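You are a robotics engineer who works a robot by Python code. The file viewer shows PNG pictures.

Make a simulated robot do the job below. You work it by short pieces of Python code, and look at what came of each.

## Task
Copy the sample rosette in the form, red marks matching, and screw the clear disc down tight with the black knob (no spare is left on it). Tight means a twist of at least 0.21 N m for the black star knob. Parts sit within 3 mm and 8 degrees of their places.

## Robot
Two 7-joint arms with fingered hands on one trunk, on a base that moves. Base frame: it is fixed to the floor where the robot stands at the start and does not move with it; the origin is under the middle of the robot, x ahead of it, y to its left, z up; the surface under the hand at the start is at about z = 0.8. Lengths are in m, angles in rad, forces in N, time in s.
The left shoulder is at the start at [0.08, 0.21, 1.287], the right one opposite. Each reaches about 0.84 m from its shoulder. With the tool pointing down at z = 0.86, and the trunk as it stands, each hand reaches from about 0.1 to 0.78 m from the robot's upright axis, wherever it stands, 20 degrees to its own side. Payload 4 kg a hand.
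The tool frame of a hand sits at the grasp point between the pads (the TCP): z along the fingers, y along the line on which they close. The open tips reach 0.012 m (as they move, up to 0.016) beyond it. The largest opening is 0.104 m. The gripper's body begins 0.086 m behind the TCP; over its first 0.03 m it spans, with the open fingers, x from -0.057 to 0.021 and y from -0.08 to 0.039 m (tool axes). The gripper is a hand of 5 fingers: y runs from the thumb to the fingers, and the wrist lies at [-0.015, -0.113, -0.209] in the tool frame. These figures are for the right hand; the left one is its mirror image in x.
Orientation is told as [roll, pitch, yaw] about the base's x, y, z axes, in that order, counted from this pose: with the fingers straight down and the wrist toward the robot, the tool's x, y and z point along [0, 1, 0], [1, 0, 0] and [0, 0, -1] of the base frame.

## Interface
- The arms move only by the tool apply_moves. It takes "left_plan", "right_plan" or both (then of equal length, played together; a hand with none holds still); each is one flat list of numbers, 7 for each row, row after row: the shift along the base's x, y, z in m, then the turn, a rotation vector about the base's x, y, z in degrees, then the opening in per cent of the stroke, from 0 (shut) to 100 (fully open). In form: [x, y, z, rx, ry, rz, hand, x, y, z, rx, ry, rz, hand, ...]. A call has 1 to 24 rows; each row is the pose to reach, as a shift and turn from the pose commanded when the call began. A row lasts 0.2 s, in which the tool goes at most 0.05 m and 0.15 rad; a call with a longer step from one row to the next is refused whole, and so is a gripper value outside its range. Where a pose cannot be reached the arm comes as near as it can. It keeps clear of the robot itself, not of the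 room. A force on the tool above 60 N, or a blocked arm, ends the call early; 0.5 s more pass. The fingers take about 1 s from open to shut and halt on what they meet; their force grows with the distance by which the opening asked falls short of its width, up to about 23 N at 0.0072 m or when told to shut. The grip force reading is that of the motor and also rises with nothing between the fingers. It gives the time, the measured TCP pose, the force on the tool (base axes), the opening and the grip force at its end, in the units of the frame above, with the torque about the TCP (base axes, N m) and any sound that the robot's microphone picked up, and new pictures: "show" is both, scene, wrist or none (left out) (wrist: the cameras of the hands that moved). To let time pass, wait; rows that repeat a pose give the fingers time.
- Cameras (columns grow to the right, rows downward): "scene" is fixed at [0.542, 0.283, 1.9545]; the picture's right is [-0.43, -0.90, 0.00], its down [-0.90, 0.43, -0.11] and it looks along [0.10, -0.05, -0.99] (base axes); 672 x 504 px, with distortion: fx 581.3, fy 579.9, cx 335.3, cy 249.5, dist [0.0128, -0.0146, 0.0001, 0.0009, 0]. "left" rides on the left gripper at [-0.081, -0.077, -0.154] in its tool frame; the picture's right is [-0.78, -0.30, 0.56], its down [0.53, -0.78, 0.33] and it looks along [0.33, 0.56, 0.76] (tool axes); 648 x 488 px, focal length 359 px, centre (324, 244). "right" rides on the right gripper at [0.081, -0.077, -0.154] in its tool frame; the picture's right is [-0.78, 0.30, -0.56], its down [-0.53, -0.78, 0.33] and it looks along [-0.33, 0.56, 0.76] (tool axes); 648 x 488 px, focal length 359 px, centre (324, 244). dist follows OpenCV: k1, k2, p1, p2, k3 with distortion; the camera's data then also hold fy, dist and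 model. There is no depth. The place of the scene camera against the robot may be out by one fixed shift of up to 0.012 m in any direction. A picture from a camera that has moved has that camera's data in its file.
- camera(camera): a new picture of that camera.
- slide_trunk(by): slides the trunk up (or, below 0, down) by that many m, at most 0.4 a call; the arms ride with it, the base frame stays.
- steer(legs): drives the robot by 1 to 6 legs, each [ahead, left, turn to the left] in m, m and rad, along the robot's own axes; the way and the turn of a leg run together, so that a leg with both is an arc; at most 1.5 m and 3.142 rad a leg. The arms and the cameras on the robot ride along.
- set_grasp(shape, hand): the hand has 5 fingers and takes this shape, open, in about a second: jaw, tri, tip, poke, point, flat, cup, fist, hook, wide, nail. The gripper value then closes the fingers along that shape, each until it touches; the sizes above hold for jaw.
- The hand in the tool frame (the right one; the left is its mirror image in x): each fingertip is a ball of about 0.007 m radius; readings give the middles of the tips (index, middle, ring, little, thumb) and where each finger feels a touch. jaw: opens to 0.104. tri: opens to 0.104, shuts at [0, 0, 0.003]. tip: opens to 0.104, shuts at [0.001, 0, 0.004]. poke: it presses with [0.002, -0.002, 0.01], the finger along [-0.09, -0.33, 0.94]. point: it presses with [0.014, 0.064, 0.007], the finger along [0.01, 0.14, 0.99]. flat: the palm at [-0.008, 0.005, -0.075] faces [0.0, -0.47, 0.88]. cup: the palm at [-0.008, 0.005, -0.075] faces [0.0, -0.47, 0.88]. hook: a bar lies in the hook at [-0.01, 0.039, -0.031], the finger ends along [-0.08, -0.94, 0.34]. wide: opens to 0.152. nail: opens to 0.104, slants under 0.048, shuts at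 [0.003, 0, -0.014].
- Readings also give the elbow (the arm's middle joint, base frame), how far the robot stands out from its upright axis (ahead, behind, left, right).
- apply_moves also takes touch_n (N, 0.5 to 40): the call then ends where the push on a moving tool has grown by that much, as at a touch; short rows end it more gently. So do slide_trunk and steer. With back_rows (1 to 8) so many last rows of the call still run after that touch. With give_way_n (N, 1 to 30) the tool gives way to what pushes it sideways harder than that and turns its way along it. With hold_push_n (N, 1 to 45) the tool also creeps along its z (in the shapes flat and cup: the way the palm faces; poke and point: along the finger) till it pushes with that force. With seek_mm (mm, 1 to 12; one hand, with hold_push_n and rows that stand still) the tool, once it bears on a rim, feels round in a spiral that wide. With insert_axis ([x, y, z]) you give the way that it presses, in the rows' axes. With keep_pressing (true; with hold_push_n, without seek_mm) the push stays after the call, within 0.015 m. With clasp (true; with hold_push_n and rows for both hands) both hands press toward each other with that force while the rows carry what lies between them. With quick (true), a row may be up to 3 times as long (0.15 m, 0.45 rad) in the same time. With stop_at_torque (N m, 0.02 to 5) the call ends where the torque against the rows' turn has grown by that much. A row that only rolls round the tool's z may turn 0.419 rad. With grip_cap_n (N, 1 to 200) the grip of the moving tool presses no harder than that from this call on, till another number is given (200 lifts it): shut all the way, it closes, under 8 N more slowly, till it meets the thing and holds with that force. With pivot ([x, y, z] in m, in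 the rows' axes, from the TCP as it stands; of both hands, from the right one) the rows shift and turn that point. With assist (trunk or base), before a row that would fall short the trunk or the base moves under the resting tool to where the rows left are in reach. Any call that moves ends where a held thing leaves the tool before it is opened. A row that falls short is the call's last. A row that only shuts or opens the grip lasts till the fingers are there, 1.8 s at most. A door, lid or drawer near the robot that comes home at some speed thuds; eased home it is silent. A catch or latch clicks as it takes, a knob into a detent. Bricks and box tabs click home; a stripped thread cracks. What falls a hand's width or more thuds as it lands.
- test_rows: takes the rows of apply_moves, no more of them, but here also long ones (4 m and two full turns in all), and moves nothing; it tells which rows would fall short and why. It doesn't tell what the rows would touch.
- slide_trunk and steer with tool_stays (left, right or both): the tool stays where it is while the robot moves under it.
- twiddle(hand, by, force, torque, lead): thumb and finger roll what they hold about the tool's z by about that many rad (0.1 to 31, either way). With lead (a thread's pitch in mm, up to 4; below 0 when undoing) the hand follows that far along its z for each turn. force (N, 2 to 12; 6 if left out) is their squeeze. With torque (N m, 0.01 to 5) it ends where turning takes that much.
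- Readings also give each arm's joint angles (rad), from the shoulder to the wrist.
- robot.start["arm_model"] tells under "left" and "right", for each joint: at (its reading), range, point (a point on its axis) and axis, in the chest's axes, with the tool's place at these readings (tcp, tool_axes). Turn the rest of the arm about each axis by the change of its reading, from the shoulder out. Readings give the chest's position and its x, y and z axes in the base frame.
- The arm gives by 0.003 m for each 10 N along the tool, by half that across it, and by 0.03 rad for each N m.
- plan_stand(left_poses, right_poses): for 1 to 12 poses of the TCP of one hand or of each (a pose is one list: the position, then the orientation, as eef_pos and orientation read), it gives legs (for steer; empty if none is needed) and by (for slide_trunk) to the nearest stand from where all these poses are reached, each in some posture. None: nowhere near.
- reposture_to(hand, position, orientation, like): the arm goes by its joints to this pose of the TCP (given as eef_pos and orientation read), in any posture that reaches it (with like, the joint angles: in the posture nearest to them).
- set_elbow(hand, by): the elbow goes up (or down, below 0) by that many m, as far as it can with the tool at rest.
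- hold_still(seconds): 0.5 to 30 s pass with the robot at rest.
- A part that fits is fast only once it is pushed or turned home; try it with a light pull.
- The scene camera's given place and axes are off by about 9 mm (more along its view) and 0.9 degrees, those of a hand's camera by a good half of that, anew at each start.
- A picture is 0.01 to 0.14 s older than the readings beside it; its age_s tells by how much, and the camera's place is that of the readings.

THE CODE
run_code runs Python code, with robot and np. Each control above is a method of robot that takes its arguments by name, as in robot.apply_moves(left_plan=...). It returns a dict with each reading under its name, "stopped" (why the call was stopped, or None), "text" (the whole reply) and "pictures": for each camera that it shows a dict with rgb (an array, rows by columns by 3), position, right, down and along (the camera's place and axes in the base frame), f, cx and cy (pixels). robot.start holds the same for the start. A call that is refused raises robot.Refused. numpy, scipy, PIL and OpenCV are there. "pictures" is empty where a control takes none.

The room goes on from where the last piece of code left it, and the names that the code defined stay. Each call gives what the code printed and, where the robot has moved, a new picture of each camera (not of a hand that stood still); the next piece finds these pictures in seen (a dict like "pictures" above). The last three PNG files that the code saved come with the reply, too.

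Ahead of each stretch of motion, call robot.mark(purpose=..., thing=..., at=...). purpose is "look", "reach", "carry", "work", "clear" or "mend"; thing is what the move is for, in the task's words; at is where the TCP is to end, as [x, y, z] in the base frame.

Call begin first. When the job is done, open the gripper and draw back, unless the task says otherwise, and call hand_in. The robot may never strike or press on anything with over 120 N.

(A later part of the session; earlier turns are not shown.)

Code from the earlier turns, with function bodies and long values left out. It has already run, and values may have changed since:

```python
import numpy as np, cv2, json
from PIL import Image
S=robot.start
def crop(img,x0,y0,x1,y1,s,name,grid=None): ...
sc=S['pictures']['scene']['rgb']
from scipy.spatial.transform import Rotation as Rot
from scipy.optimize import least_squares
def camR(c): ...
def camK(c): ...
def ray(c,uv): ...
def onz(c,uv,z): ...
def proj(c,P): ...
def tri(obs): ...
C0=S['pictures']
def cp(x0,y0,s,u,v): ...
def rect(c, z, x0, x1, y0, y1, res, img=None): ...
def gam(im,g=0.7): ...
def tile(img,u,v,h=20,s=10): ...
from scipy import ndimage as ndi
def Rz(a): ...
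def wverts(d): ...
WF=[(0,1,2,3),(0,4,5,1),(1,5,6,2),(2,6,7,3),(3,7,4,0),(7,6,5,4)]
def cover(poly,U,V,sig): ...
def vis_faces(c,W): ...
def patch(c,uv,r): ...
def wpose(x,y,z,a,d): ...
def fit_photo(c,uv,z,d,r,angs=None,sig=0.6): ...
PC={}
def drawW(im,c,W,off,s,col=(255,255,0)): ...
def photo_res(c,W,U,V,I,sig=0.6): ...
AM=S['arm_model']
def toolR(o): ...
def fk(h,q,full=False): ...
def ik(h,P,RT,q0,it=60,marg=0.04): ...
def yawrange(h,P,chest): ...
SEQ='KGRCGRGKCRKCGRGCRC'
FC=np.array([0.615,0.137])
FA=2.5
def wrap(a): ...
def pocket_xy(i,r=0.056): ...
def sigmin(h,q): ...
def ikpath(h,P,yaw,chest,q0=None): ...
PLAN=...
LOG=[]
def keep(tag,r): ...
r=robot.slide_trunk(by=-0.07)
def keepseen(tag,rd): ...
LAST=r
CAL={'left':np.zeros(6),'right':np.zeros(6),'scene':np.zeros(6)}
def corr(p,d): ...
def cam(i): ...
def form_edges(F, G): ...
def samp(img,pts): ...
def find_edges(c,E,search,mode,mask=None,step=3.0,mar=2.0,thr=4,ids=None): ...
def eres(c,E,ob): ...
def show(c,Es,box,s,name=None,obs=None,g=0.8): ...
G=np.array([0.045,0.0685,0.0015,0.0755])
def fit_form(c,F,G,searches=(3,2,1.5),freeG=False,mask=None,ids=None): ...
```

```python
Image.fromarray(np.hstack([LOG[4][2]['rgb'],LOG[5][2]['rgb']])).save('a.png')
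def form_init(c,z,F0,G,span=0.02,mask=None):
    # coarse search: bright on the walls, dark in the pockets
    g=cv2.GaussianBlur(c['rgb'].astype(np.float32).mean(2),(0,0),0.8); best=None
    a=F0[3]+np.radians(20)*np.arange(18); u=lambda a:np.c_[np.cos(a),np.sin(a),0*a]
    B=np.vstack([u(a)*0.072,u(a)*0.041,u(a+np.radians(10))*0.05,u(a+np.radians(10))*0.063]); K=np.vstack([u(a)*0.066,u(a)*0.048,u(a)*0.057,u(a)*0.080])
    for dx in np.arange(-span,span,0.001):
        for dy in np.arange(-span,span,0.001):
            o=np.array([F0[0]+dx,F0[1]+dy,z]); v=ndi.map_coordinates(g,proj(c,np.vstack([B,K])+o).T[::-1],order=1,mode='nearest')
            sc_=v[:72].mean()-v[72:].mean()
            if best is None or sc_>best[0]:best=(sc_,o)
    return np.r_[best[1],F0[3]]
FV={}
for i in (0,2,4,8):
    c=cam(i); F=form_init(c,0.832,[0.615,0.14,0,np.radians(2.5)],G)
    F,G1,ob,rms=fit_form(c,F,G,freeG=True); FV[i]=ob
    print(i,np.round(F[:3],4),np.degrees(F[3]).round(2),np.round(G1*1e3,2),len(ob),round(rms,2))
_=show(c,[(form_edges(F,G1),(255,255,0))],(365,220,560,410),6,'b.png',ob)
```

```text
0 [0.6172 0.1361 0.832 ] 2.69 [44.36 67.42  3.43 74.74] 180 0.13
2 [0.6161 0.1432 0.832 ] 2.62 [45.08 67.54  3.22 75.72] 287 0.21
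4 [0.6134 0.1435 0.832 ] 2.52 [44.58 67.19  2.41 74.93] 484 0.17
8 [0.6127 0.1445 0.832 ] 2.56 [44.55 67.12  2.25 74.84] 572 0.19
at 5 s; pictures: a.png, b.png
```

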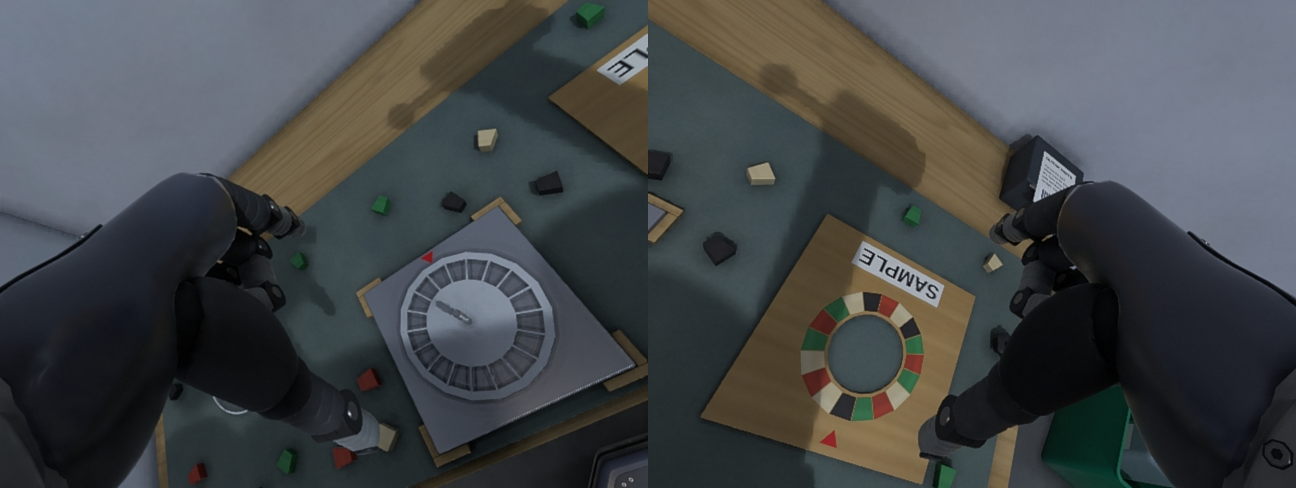

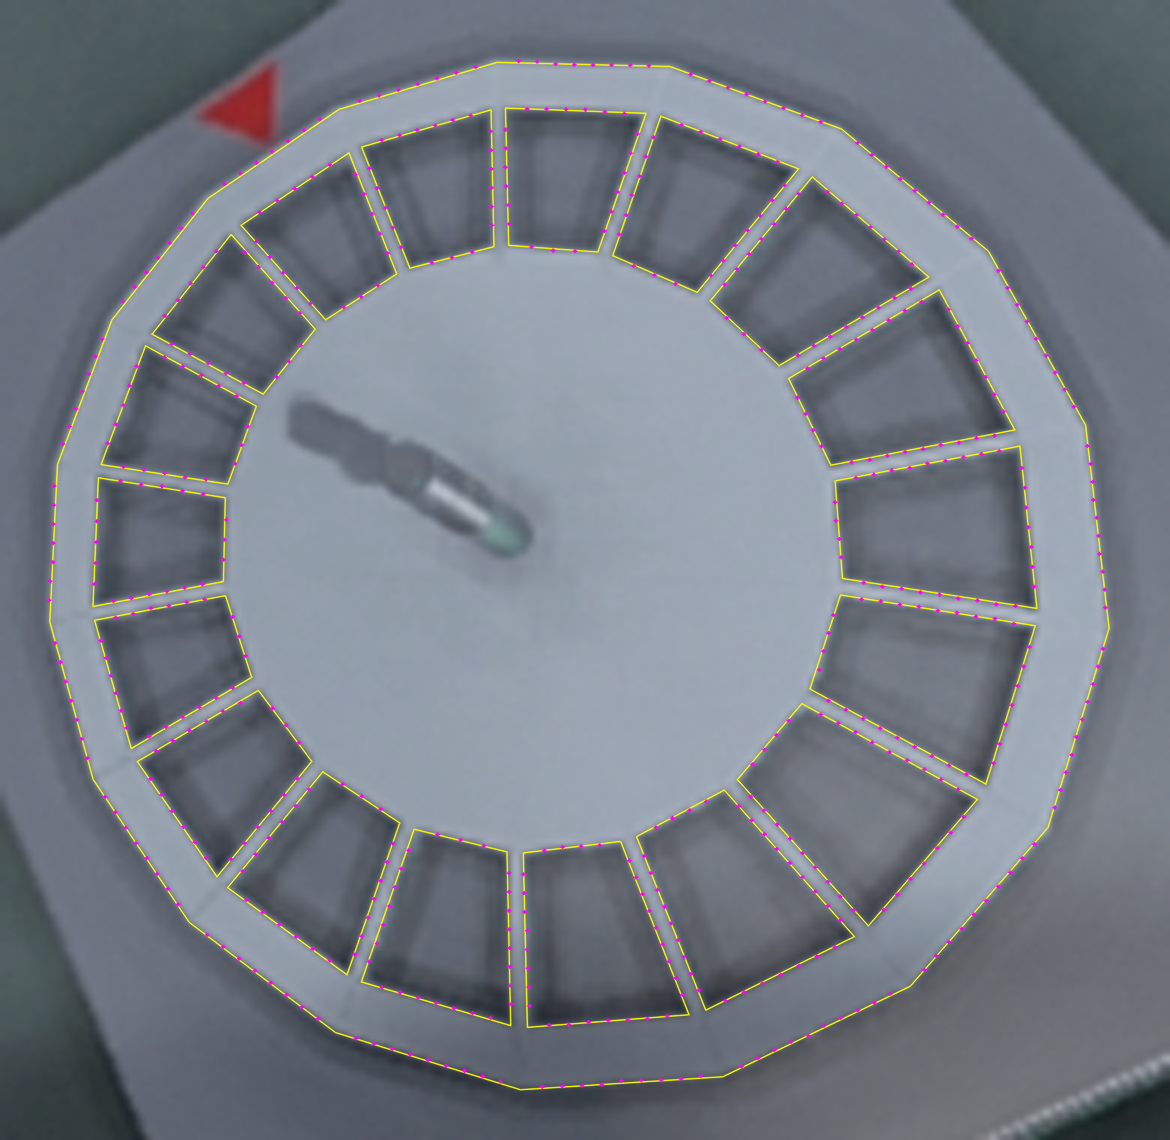

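```python
WE=np.array([(0,1),(1,2),(2,3),(3,0),(0,4),(1,5),(2,6),(3,7),(4,5),(5,6),(6,7),(7,4)])
EF=[[k for k,f in enumerate(WF) if a in f and b in f] for a,b in WE]
def wedges_vis(c,W,minw=1.5):
    # ids of the edges that show; an edge of a face seen almost edge-on is left out
    vf=vis_faces(c,W); uv=proj(c,W); wid={}
    for k in vf:
        p=uv[list(WF[k])]; A=abs(cv2.contourArea(p.astype(np.float32))); wid[k]=A/max(np.linalg.norm(p-np.roll(p,1,0),axis=1))
    return [j for j in range(12) if any(k in vf for k in EF[j]) and all(wid.get(k,9)>minw for k in EF[j])]
def fit_wedge(c,w,z,d,searches=(2.5,1.5,1.2),mask=None,top_only=False,thr=2.5):
    w=np.array(w,float)
    for s in searches:
        W=wpose(w[0],w[1],z,w[2],d); ids=wedges_vis(c,W,2.5)
        if top_only: ids=[0,1,2,3]
        ob=find_edges(c,W[WE],s,'any',mask,step=2.0,mar=1.5,thr=thr,ids=ids)
        if len(ob)<6:return w,ob,9
        f=lambda p:eres(c,wpose(p[0],p[1],z,p[2],d)[WE],ob)
        w=least_squares(f,w,loss='cauchy',f_scale=0.4,x_scale=[1e-3,1e-3,0.1]).x
    return w,ob,np.sqrt(np.mean(f(w)**2))
WV={}
VIS={0:[k for k in PC if k not in('G2','K1','K3')],2:['C2','K2','C4','R1','C3','G3','K3'],4:['C2','K2','K3','G3','R1','G5','R4','G1'],8:['C2','K2','K3','G3','R2','G5'],
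     1:['C2','K2','K3','G2','K1','G1','C1'],5:['C2','K2','G1','C1'],7:['C2','K2','G1']}
D=np.array([0.0212,0.0132,0.0207,0.016]); ts=[]
for i,ks in VIS.items():
    c=cam(i)
    for k in ks:
        x,y,a=PC[k]; off={'left':(0.0,0.008),'right':(-0.016,0.002),'scene':(0,0)}[LOG[i][1]]
        uv=proj(c,[x+off[0],y+off[1],0.820]); rr=0.021*c['f']/((np.array([x,y,0.82])-c['position'])@c['along'])+2
        o=fit_photo(c,uv,0.828,D,rr,angs=[np.radians(a)])[0]
        uv=proj(c,[o[1],o[2],0.820]); o=fit_photo(c,uv,0.828,D,rr,angs=[np.radians(a)])[0]
        w,ob,rms=fit_wedge(c,[o[1],o[2],np.radians(o[3])],0.828,D,(1.5,1.2),top_only=(i==0))
        WV[i,k]=ob; 
        if i:
            print(i,k,np.round(w[:2],4),round(np.degrees(w[2]),1),len(ob),round(rms,2))
            u=np.round(uv).astype(int); W=wpose(w[0],w[1],0.828,w[2],D)
            t=show(c,[(W[WE][wedges_vis(c,W)],(255,255,0))],(u[0]-24,u[1]-24,u[0]+24,u[1]+24),3,g=0.6); ts.append(cv2.resize(t,(144,144)))
while len(ts)%9: ts.append(ts[0]*0)
Image.fromarray(np.vstack([np.hstack(ts[i:i+9]) for i in range(0,len(ts),9)])).save('a.png')
```

```text
2 C2 [0.8038 0.0164] -42.4 29 0.55
2 K2 [7.086e-01 2.000e-04] -107.5 18 0.16
2 C4 [0.5485 0.2823] -41.5 26 0.59
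2 R1 [0.6104 0.2798] -88.0 28 0.49
2 C3 [0.5856 0.3254] -20.4 29 0.65
2 G3 [0.8118 0.1687] 127.5 25 0.4
2 K3 [0.7521 0.0882] 24.3 27 0.58
4 C2 [0.7983 0.0172] -37.9 38 0.59
4 K2 [7.043e-01 6.000e-04] -109.5 33 0.55
4 K3 [0.7485 0.089 ] 24.7 31 0.47
4 G3 [0.8061 0.1683] 126.1 29 0.39
4 R1 [0.6068 0.2793] -86.5 26 0.41
4 G5 [0.5648 0.4204] 135.0 37 0.51
4 R4 [0.5955 0.5883] -71.7 29 0.59
4 G1 [ 0.8653 -0.1513] -174.6 45 0.58
8 C2 [0.7975 0.018 ] -39.0 47 0.67
8 K2 [0.7035 0.0017] -108.8 35 0.12
8 K3 [0.747  0.0896] 26.4 42 0.65
8 G3 [0.806  0.1694] 125.9 37 0.48
8 R2 [0.5496 0.3404] 84.6 22 0.81
8 G5 [0.5644 0.421 ] 135.8 40 0.43
1 C2 [0.7823 0.0119] -40.2 38 0.44
1 K2 [ 0.693 -0.005] -108.1 45 0.74
1 K3 [0.7318 0.0814] 26.9 29 0.4
1 G2 [ 0.5923 -0.3127] 1.8 30 0.5
1 K1 [ 0.6835 -0.3316] -91.6 23 0.48
1 G1 [ 0.8498 -0.1505] -174.5 16 0.5
1 C1 [ 0.8605 -0.2825] -20.9 7 0.75
5 C2 [0.7864 0.0115] -39.3 49 0.57
5 K2 [ 0.6968 -0.0053] -107.0 46 0.41
5 G1 [ 0.853  -0.1522] -174.7 21 0.44
5 C1 [ 0.8611 -0.2888] -24.0 26 0.51
7 C2 [0.7864 0.0119] -39.8 57 0.42
7 K2 [ 0.6973 -0.0049] -107.1 57 0.47
7 G1 [ 0.8534 -0.1513] -175.0 26 0.41
at 5 s; pictures: a.png
```

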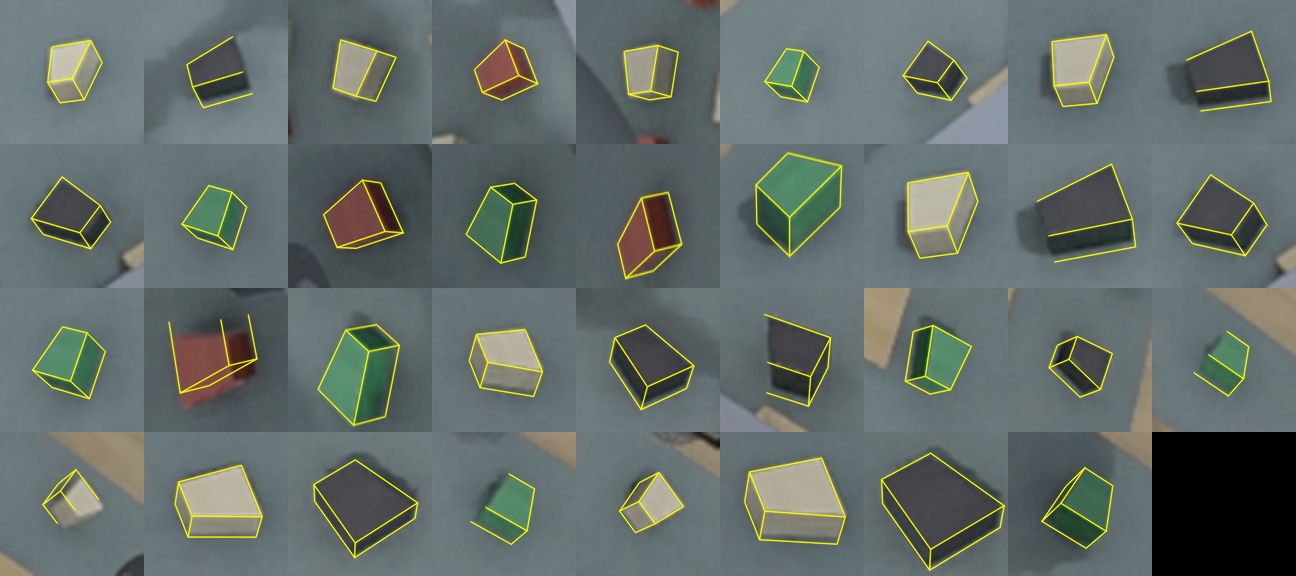

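```python
WV.pop((8,'R2'));WV.pop((1,'C1'))
WP={k:np.array([v[0],v[1],np.radians(v[2])]) for k,v in PC.items()}
F=np.array([0.615,0.14,0.832,np.radians(2.6)]); ZT=0.828; G=np.array([0.0446,0.0672,0.0022,0.0749]); VN={}
EXTRA=[]
from scipy.sparse import lil_matrix
def ba(verbose=True,views=None):
    global F,G,ZT,D
    fv={i:o for i,o in FV.items() if views is None or i in views}; wv={a:o for a,o in WV.items() if views is None or a[0] in views}
    ks=sorted({k for i,k in wv}); vs=sorted((set(fv)|{i for i,k in wv})-{0}); names=['left','right','scene']
    x0=np.r_[np.concatenate([CAL[n] for n in names]),F,G,ZT,D,np.concatenate([WP[k] for k in ks]),np.concatenate([VN.get(i,np.zeros(6)) for i in vs])]
    ok=31; ov=ok+3*len(ks)
    def cv_(x,i):
        j=names.index(LOG[i][1]); d=x[6*j:6*j+6]
        if i: d=d+x[ov+6*vs.index(i):ov+6*vs.index(i)+6]
        return corr(LOG[i][2],d)
    rob=lambda r,s:np.sign(r)*np.sqrt(s*s*np.log1p((r/s)**2))
    blocks=[]
    def cidx(i):
        j=names.index(LOG[i][1]); return list(range(6*j,6*j+6))+(list(range(ov+6*vs.index(i),ov+6*vs.index(i)+6)) if i else [])
    for i,o in fv.items(): blocks.append((lambda x,i=i,o=o:rob(eres(cv_(x,i),form_edges(x[18:22],x[22:26]),o),0.5)/(0.6 if i else 1.0),cidx(i)+list(range(18,26))))
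    for (i,k),o in wv.items():
        j=ok+3*ks.index(k)
        blocks.append((lambda x,i=i,o=o,j=j:rob(eres(cv_(x,i),wpose(x[j],x[j+1],x[26],x[j+2],x[27:31])[WE],o),0.7)/1.0,cidx(i)+[26,27,28,29,30,j,j+1,j+2]))
    sp=np.r_[[.003]*3,[.006]*3,[.003]*3,[.006]*3,[.007]*3,[.01]*3]
    blocks.append((lambda x:x[:18]/sp,list(range(18))))
    sv=np.tile([.0004]*3+[.0012]*3,len(vs)); blocks.append((lambda x:x[ov:]/sv,list(range(ov,len(x0)))))
    for e in EXTRA: blocks.append((e,list(range(31))))
    x=x0.copy()
    for it in range(12):
        Hh=np.zeros((len(x),len(x)));g=np.zeros(len(x));cost=0
        for fn,idx in blocks:
            r0=fn(x); cost+=r0@r0
            if len(r0)==0: continue
            J=np.zeros((len(r0),len(idx)))
            for a,j in enumerate(idx):
                x[j]+=1e-6; J[:,a]=(fn(x)-r0)/1e-6; x[j]-=1e-6
            Hh[np.ix_(idx,idx)]+=J.T@J; g[idx]+=J.T@r0
        dx=-np.linalg.solve(Hh+1e-6*np.eye(len(x)),g)
        for al in(1,.5,.25,.1,.03):
            if sum((fn(x+al*dx)**2).sum() for fn,_ in blocks)<cost:break
        x+=al*dx
        if abs(al*dx[:31]).max()<2e-5:break
    sd=np.sqrt(np.diag(np.linalg.inv(Hh+1e-6*np.eye(len(x)))))
    for j,n in enumerate(names):CAL[n]=x[6*j:6*j+6].copy()
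    F=x[18:22].copy();G=x[22:26].copy();ZT=x[26];D=x[27:31].copy()
    for j,k in enumerate(ks):WP[k]=x[ok+3*j:ok+3*j+3].copy()
    for j,i in enumerate(vs):VN[i]=x[ov+6*j:ov+6*j+6].copy()
    if verbose:
        print('it',it,'cost',round(cost))
        for j,n in enumerate(names):print(n,np.round(CAL[n]*1e3,1),'sd',np.round(sd[6*j:6*j+6]*1e3,1))
        print('F',np.round(F[:3],4),np.degrees(F[3]).round(2),'sd',np.round(sd[18:22]*1e3,1),'G',np.round(G*1e3,2),'ZT',round(ZT,4),'D',np.round(D*1e3,2))
        print('view noise',np.round(np.sqrt((x[ov:].reshape(-1,6)**2).mean(0))*1e3,2))
np.set_printoptions(suppress=True,linewidth=160)
for _ in range(2): ba()
for k in WP: print(k,np.round(WP[k][:2],4),np.degrees(WP[k][2]).round(1))
```

```text
it 11 cost 262
left [  1.8  -0.9   1.5 -12.1   7.1  -0.5] sd [2.2 2.2 2.1 2.  1.7 2.4]
right [-0.1 -1.2 -2.   5.5 -1.3  8.5] sd [2.2 2.2 2.1 3.1 3.1 2.9]
scene [-2.2  4.2  3.4 -5.3  0.2 -1.9] sd [5.2 5.  3.4 4.4 4.7 3. ]
F [0.6094 0.1421 0.8283] 2.8 sd [2.2 2.2 2.5 2.9] G [44.54 67.11  2.4  74.89] ZT 0.8249 D [21.75 12.96 20.45 13.43]
view noise [0.13 0.22 0.19 0.65 0.49 0.48]
it 3 cost 219
left [  1.8  -0.9   1.5 -12.1   7.1  -0.5] sd [2.2 2.2 2.1 2.  1.7 2.4]
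right [-0.2 -1.2 -2.   5.5 -1.2  8.5] sd [2.2 2.2 2.1 3.1 3.1 2.9]
scene [-2.2  4.3  3.4 -5.2  0.2 -2. ] sd [5.2 5.  3.4 4.4 4.7 3. ]
F [0.6095 0.1421 0.8284] 2.8 sd [2.2 2.2 2.5 2.9] G [44.54 67.11  2.4  74.89] ZT 0.8249 D [21.75 12.97 20.45 13.42]
view noise [0.13 0.22 0.19 0.65 0.49 0.48]
R1 [0.6022 0.2772] -86.2
R2 [0.5406 0.3378] 84.1
R3 [0.5303 0.4716] 61.1
R4 [0.5894 0.5852] -74.0
R5 [0.5025 0.6357] -152.2
C1 [ 0.8665 -0.2876] -24.7
C2 [0.7926 0.0171] -38.9
C3 [0.5775 0.3231] -19.9
C4 [0.5413 0.2804] -40.8
C5 [0.5122 0.5139] 163.7
C6 [0.8111 0.591 ] -7.7
G1 [ 0.8595 -0.1496] -174.8
G2 [ 0.5959 -0.3116] 1.1
G3 [0.8    0.1672] 126.4
G4 [0.7992 0.316 ] 13.8
G5 [0.5595 0.4181] 134.5
K1 [ 0.6884 -0.3314] -93.0
K2 [0.7007 0.0001] -108.1
K3 [0.7423 0.0878] 27.0
K4 [0.7237 0.6202] 107.5
at 5 s; pictures: none, as the robot has not moved
```

```python
def pose(h,rd=None):
    rd=LAST if rd is None else rd
    return np.array(rd[h+'_eef_pos'],float),toolR(rd[h+'_orientation'])
def yaw_of(R): return np.degrees(np.arctan2(R[1,1],R[0,1]))
def RY(yaw,tilt=0): return toolR([0,0,np.radians(yaw)])@Rot.from_rotvec([0,np.radians(tilt),0]).as_matrix()
def ss_(t): t=np.clip(t,0,1); return t*t*(3-2*t)
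def ease(t,a=0.25):
    t=np.clip(t,0,1); v=1/(1-a)
    return np.where(t<a,v*t*t/(2*a),np.where(t>1-a,1-v*(1-t)**2/(2*a),v*(t-a/2)))
GRIP={'left':100.,'right':100.}
def arc(h,P1,R1,g1=None,zc=None,lead=0.,tail=0.,v=0.042,w=0.135,nmin=3,rd=None,gdelay=0.):
    """rows from the present pose: up to zc, across, down; lead/tail = rows of purely upright motion"""
    P0,R0=pose(h,rd); P1=np.array(P1,float); g0=GRIP[h]; g1=g0 if g1 is None else g1
    dy=np.radians(wrap(yaw_of(R1)-yaw_of(R0))); rest=Rot.from_matrix(Rz(-dy)@R1@R0.T).as_rotvec()
    for N in range(nmin,60):
        t=np.arange(0,N+1.); 
        if N-lead-tail<1.5: continue
        s=ease((t-lead)/(N-lead-tail))
        P=P0+s[:,None]*(P1-P0)
        if zc is None: P[:,2]=P0[2]+(P1[2]-P0[2])*ease(t/N)
        else:
            nu=min(N*0.55,max(2.5,abs(zc-P0[2])/0.022)); nd=min(N*0.5,max(2.5,abs(zc-P1[2])/0.016))
            P[:,2]=P0[2]+(zc-P0[2])*ease(t/nu,0.3)+(P1[2]-zc)*ss_((t-(N-nd))/nd)
        Rs=[Rot.from_matrix(Rz(dy*x))*Rot.from_rotvec(rest*x) for x in s]
        if np.linalg.norm(np.diff(P,axis=0),axis=1).max()<=v and max((b*a.inv()).magnitude() for a,b in zip(Rs,Rs[1:]))<=w: break
    g=g0+(g1-g0)*np.clip((t-gdelay)/max(1,min(N-gdelay,5)),0,1)
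    return np.array([np.r_[P[i]-P0,np.degrees(Rs[i].as_rotvec()),g[i]] for i in range(1,N+1)])
def brief(h,r):
    print(h,'t',r['t'],'stop',r['stopped'],'pos',r[h+'_eef_pos'],'ori',np.round(np.degrees(r[h+'_orientation']),1),'F',r[h+'_contact_force'],'w',r[h+'_grip_width'],'gf',r[h+'_finger_force'])
def go(h,rows,tag='',show='wrist',test=False,**kw):
    global LAST
    rows=np.array(rows,float); pl=[float(round(x,5)) for x in rows.ravel()]
    if test:
        t=robot.test_rows(**{h+'_plan':pl}); print('test:',t['text'][:600]); return t
    r=robot.apply_moves(**{h+'_plan':pl},**({'show':show} if show else {}),**kw)
    LAST=r; GRIP[h]=rows[-1,6]; keep(tag,r); brief(h,r); return r
rows=arc('left',[*WP['G4'][:2],0.862],RY(14),35,tail=1)
print(len(rows)); t=go('left',rows,test=True); print(t.keys())
```

```text
10
test: every row is in reach
left fingertips at the last pose, as now bent (base frame): [[0.855, 0.329, 0.86], [0.793, 0.324, 0.909], [0.785, 0.339, 0.917], [0.782, 0.349, 0.924], [0.74, 0.302, 0.86]]
dict_keys(['stopped', 'text', 'every row is in reach', 'left fingertips at the last pose, as now bent (base frame)', 'pictures'])
at 5 s; pictures: scene
```

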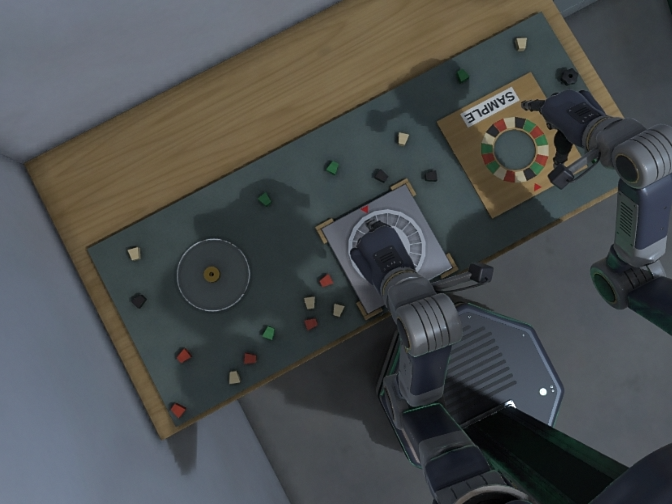

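```python
robot.mark(purpose='reach',thing='green wedge',at=[*WP['G4'][:2],0.825])
r=go('left',rows,'pre G4'); print(r['text'])
c=cam(len(LOG)-1); w=WP['G4']; W=wpose(w[0],w[1],ZT,w[2],D); u=proj(c,W).mean(0)
P,R=pose('left'); tips=np.array(r['left_fingertips'])@R.T+P
print(proj(c,tips))
def ballE(c,p,rad=0.007):
    v=p-c['position'];v/=np.linalg.norm(v);a=np.cross(v,[0,0,1.]);a/=np.linalg.norm(a);b=np.cross(v,a);t=np.linspace(0,2*np.pi,25)
    Q=p+rad*(np.cos(t)[:,None]*a+np.sin(t)[:,None]*b); return np.stack([Q[:-1],Q[1:]],1)
_=show(c,[(W[WE],(255,255,0)),(ballE(c,tips[0]),(0,255,255)),(ballE(c,tips[4]),(0,255,255))],(u[0]-110,u[1]-90,u[0]+70,u[1]+90),6,'a.png',g=0.6)
```

```text
left t 8.4 stop None pos [0.7962, 0.3168, 0.8627] ori [ 0.1  0.  14.2] F [0.8, 0.5, 0.5] w 0.0376 gf 0.0
t: 8.4
left_eef_pos: [0.7962, 0.3168, 0.8627]
left_orientation: [0.001, 0.0, 0.247]
left_contact_force: [0.8, 0.5, 0.5]
left_ft_torque: [-0.02, 0.0, 0.0]
left_grip_width: 0.0376
left_finger_force: 0.0
left_shape: tip
left_fingertips: [[-0.0006, 0.0248, 0.0043], [0.009, -0.0043, -0.047], [0.025, -0.007, -0.0548], [0.0359, -0.008, -0.0613], [0.0002, -0.0258, 0.0029]]
left_joint angles: [0.124, 0.677, 0.026, 1.173, -0.079, -1.206, 0.101]
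left_elbow: [0.4039, 0.2621, 0.9716]
right_eef_pos: [0.659, -0.1573, 0.9918]
right_orientation: [0.0, 0.001, 0.003]
right_contact_force: [0.7, -0.1, 0.6]
right_ft_torque: [-0.03, 0.0, 0.01]
right_grip_width: 0.1041
right_finger_force: 0.0
right_shape: tip
right_fingertips: [[0.0008, 0.0577, 0.0022], [-0.0087, -0.0034, -0.0476], [-0.0253, -0.0075, -0.054], [-0.0363, -0.0087, -0.0622], [0.0002, -0.06, 0.0025]]
right_joint angles: [0.059, 0.571, -0.099, 1.913, 0.03, -1.834, 0.059]
right_elbow: [0.3772, -0.1885, 0.9574]
left joints allow a turn about the tool's z of: [1.396, -1.571]
trunk travel left (down, up): [-0.592, 0.248]
robot x, y, heading: [0.1529, 0.031, 0.002]
stands out: [0.698, 0.27, 0.352, 0.278]
chest position: [0.1546, 0.0303, 1.2167]
chest axes: [[1.0, 0.0015, -0.0028], [-0.0015, 1.0, -0.0002], [0.0028, 0.0002, 1.0]]
[[306.96493291 272.69573793]
 [236.71812618 309.58765934]
 [196.8454828  330.06277477]
 [166.31998854 342.1090727 ]
 [332.59509326 359.04911162]]
at 8 s; pictures: scene, left, a.png
```

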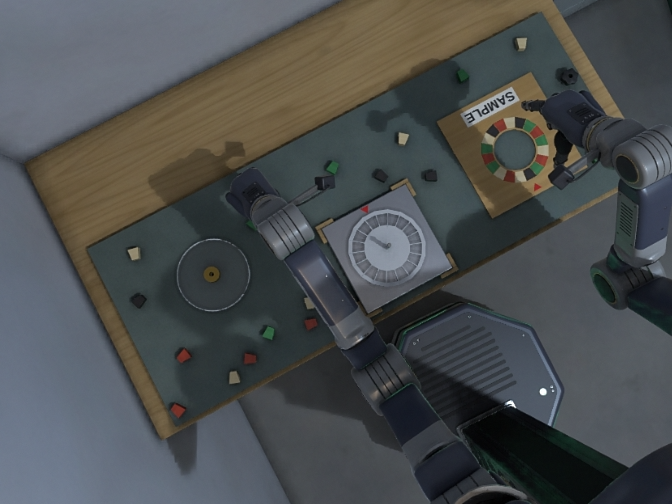

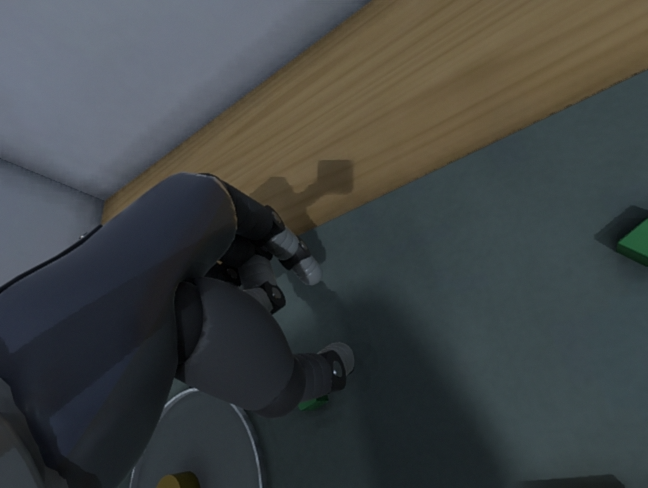

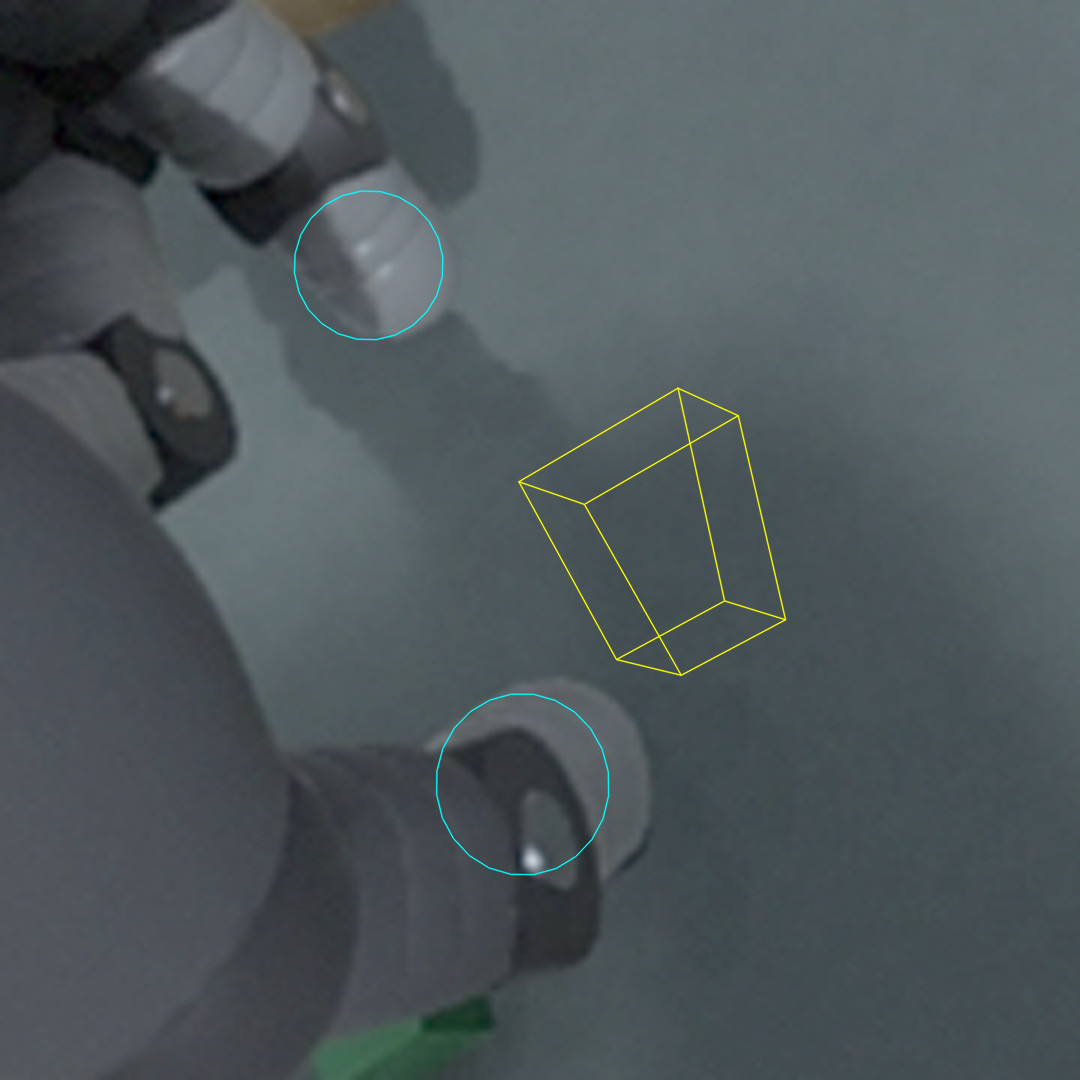

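```python
print('green under thumb',onz(c,(313,404),0.82),'G3 proj',proj(c,[*WP['G3'][:2],0.82]),'hub',onz(c,(178,486),0.84))
print('G4 in view 4',onz(cam(4),(298,261),0.82))
s2=seen['scene']; print(s2['age_s'],LOG[-1][2]['age_s'])
crop(gam(s2['rgb']),200,140,360,290,6,'a.png')
crop(gam(c['rgb'],0.6),250,330,400,450,7,'b.png')
print(np.round(rows,3))
```

```text
green under thumb [0.75489056 0.35214442 0.82      ] G3 proj [659.56470313 236.26750738] hub [0.71773727 0.44728003 0.84      ]
G4 in view 4 [0.79981002 0.31732561 0.82      ]
0.095 0.036
[[ 0.007  0.005 -0.004 -0.004 -0.     0.463 87.   ]
 [ 0.028  0.018 -0.015 -0.015 -0.     1.851 74.   ]
 [ 0.058  0.039 -0.033 -0.032 -0.001  3.905 61.   ]
 [ 0.089  0.06  -0.052 -0.049 -0.003  5.987 48.   ]
 [ 0.121  0.081 -0.07  -0.066 -0.005  8.07  35.   ]
 [ 0.152  0.101 -0.089 -0.083 -0.007 10.152 35.   ]
 [ 0.182  0.122 -0.108 -0.099 -0.01  12.206 35.   ]
 [ 0.203  0.136 -0.126 -0.11  -0.013 13.594 35.   ]
 [ 0.21   0.14  -0.137 -0.114 -0.014 14.057 35.   ]
 [ 0.21   0.14  -0.141 -0.114 -0.014 14.057 35.   ]]
at 8 s; pictures: a.png, b.png
```

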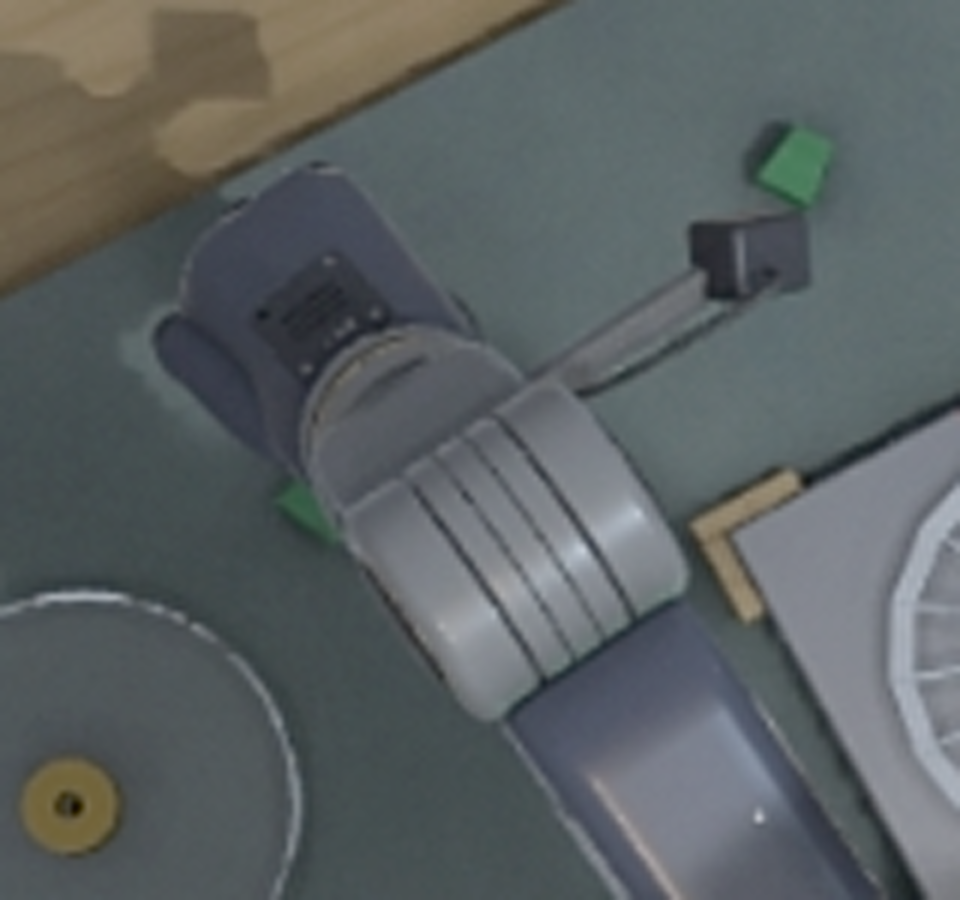

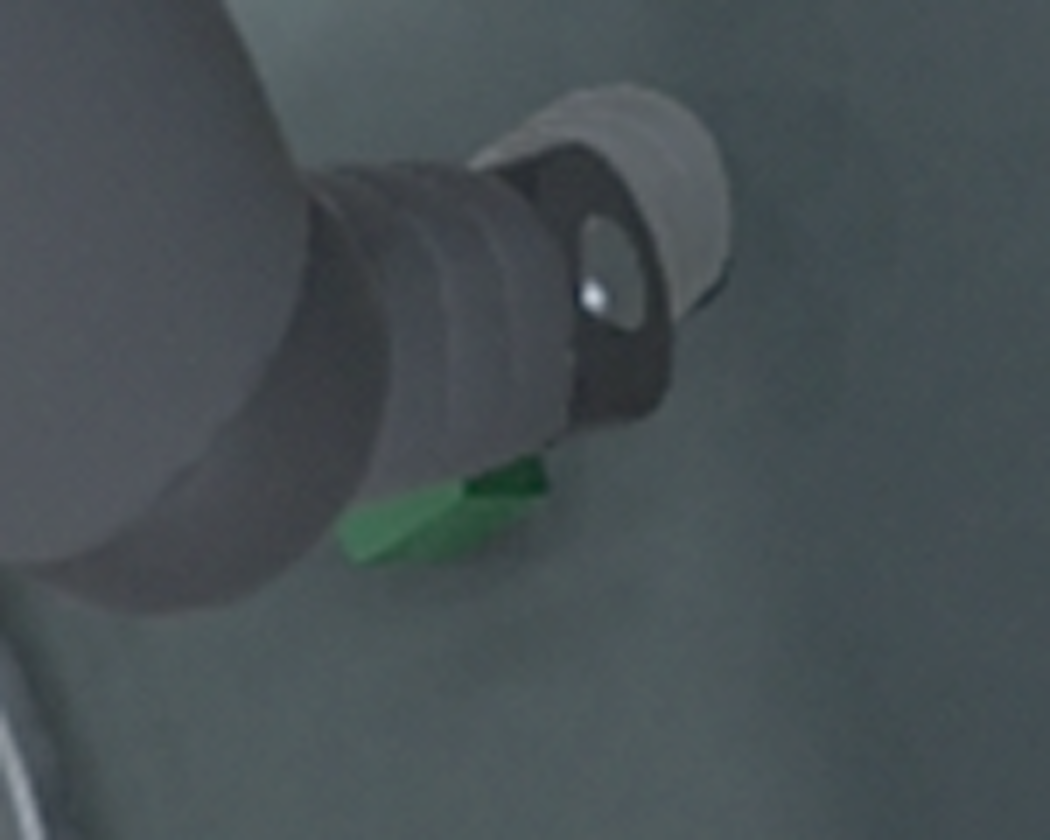

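```python
for uv in [(358,563),(463,483),(338,528)]: print('top',onz(c,cp(250,330,7,*uv),ZT))
for uv in [(549,492),(440,565)]: print('bot',onz(c,cp(250,330,7,*uv),ZT-D[3]))
cs=corr(s2,CAL['scene'])
for uv in [(275,497),(297,478),(335,546)]: print('scene top',onz(cs,cp(200,140,6,*uv),ZT))
def scenediff(a,b,name):
    a=cv2.GaussianBlur(a.astype(np.float32),(0,0),0.8);b=cv2.GaussianBlur(b.astype(np.float32),(0,0),0.8)
    Image.fromarray(cv2.resize(np.clip(128+2*(b-a),0,255).astype(np.uint8),None,fx=2,fy=2)).save(name)
scenediff(sc,s2['rgb'],'a.png')
```

```text
top [0.75232159 0.35795835 0.82490838]
top [0.75729597 0.34646937 0.82490838]
top [0.75526508 0.35985093 0.82490838]
bot [0.75648239 0.34662758 0.81148716]
bot [0.75185643 0.35890558 0.81148716]
scene top [0.77295469 0.3694934  0.82490838]
scene top [0.77556907 0.360396   0.82490838]
scene top [0.74981257 0.35860422 0.82490838]
at 8 s; pictures: a.png
```

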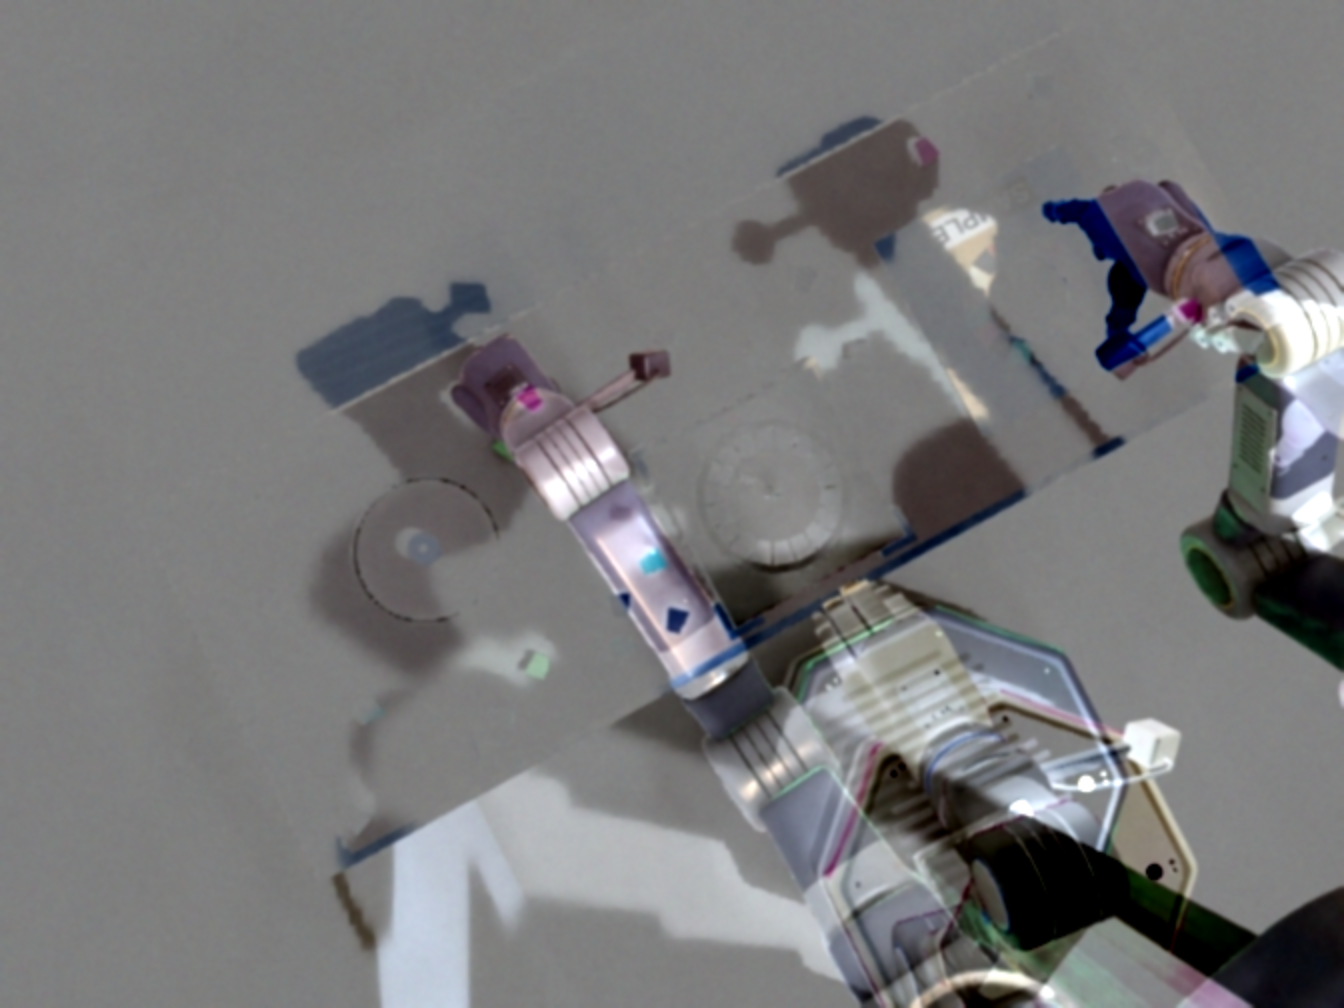

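```python
for key in [k for k in WV if k[1]=='G4']: WV[key[0],'G4old']=WV.pop(key)
WP['G4old']=WP['G4'].copy(); WP['G4']=np.array([0.7648,0.3565,np.radians(23)])
robot.mark(purpose='reach',thing='green wedge',at=[*WP['G4'][:2],0.825])
r=go('left',arc('left',[*WP['G4'][:2],0.855],RY(23),35),'pre G4')
def look(h,i=None,W=None,s=6,name='a.png',ob=None,extra=[]):
    i=len(LOG)-1 if i is None else i
    c=cam(i); rd=LOG[i][3]; P,R=pose(h,rd); tips=np.array(rd[h+'_fingertips'])@R.T+P; u=proj(c,P+R[:,2]*0.015)
    Es=[(ballE(c,tips[0]),(0,255,255)),(ballE(c,tips[4]),(0,255,255))]+extra
    if W is not None: Es.append((W[WE][wedges_vis(c,W,0)],(255,255,0)))
    return show(c,Es,(u[0]-80,u[1]-75,u[0]+80,u[1]+75),s,name,ob,g=0.6)
w=WP['G4']; _=look('left',W=wpose(w[0],w[1],ZT,w[2],D))
```

```text
left t 9.6 stop None pos [0.7675, 0.3567, 0.8532] ori [-0.1  0.2 22.9] F [0.0, -0.6, 0.7] w 0.0376 gf 0.1
at 10 s; pictures: scene, left, a.png
```

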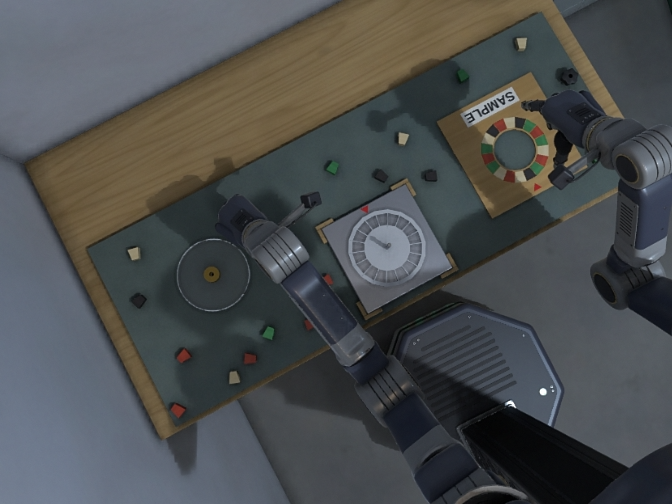

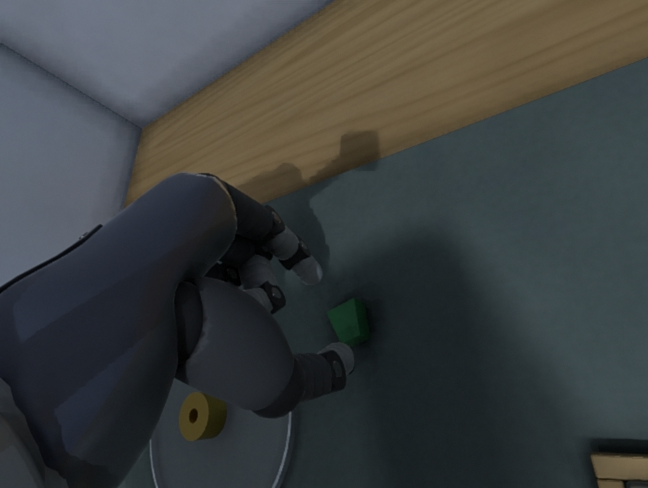

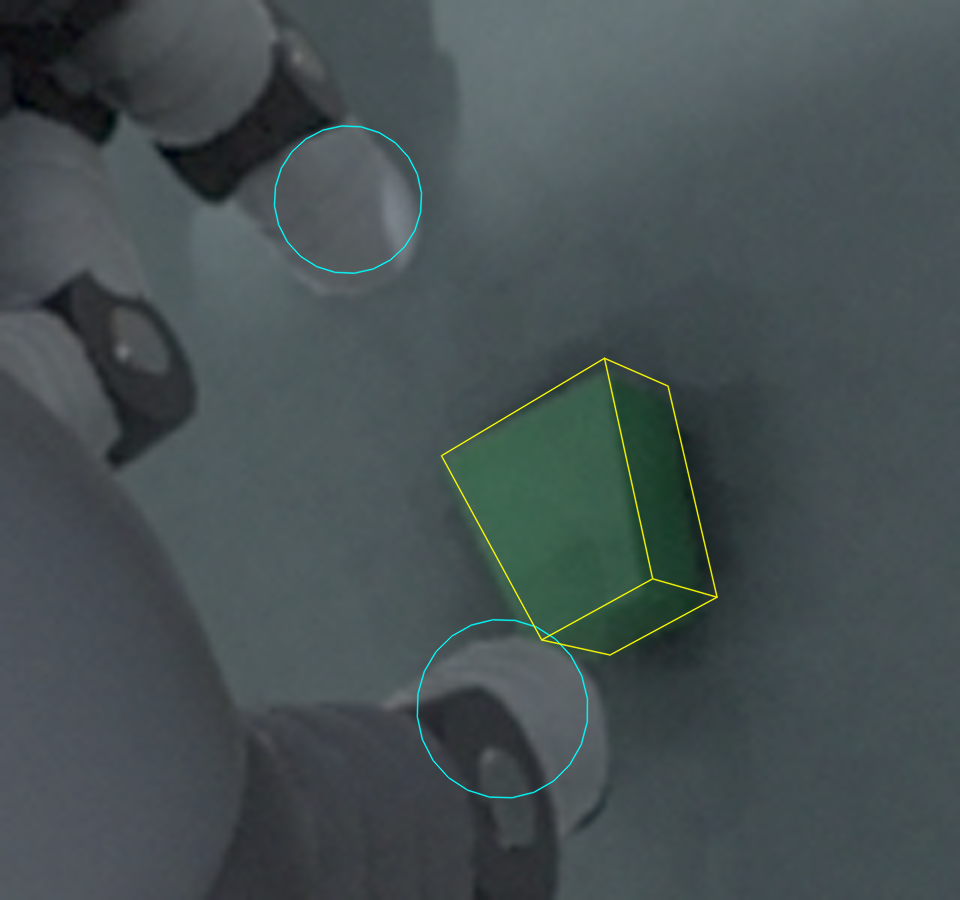

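```python
def tipmask(h,i,grow=0.0035):
    # rough mask of thumb and index: capsules from the tips back toward the hand
    c=cam(i); rd=LOG[i][3]; P,R=pose(h,rd); m=np.zeros(c['rgb'].shape[:2],np.uint8); g=rd[h+'_grip_width']/2+0.007
    chains=[[(0,-g,0.003,0.0075),(0,-g-0.008,-0.012,0.008),(0,-g-0.014,-0.035,0.010),(0,-0.04,-0.08,0.016)],
            [(0,g,0.004,0.0065),(0,g+0.004,-0.010,0.007),(0,g+0.012,-0.035,0.009),(0,0.03,-0.08,0.012)]]
    for ch in chains:
        ch=np.array(ch)
        for a,b in zip(ch,ch[1:]):
            for t in np.linspace(0,1,8):
                q=a+(b-a)*t; X=P+R@q[:3]; u=proj(c,X); dep=(X-c['position'])@c['along']
                cv2.circle(m,(int(round(u[0])),int(round(u[1]))),int((q[3]+grow-0.002)*c['f']/dep),1,-1)
    return m>0
i=len(LOG)-1; c=cam(i); m=tipmask('left',i)
w,ob,rms=fit_wedge(c,WP['G4'],ZT,D,(3,2,1.5),m,thr=1.5); print(w[:2],np.degrees(w[2]),len(ob),rms)
for _ in range(2):
    o=least_squares(lambda p:eres(c,wpose(p[0],p[1],ZT,p[2],p[3:])[WE],ob),np.r_[w,D],loss='cauchy',f_scale=0.4,x_scale=1e-3); print(o.x[:2],np.degrees(o.x[2]),o.x[3:]*1e3,np.sqrt(np.mean(o.fun**2)))
    w,ob,rms=fit_wedge(c,o.x[:3],ZT,o.x[3:],(1.5,),m,thr=1.5)
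_=look('left',W=wpose(w[0],w[1],ZT,w[2],o.x[3:]),ob=ob,s=8)
im=c['rgb'].copy(); im[m,2]=150; crop(gam(im),200,190,420,450,4,'b.png')
P,R=pose('left'); print('in tool',R.T@(np.r_[w[:2],ZT]-P))
```

```text
[0.76390959 0.35719754] 19.730958709966636 73 0.30319722970678536
[0.76390342 0.35713836] 19.602524482513626 [21.562154   13.0939681  20.25909723 12.86082248] 0.19908213980966696
[0.76391302 0.35714764] 19.518225622330004 [21.54517564 13.08616823 20.27605121 12.86100982] 0.2741770775659884
in tool [ 0.00187108 -0.00304929  0.02829721]
at 10 s; pictures: a.png, b.png
```

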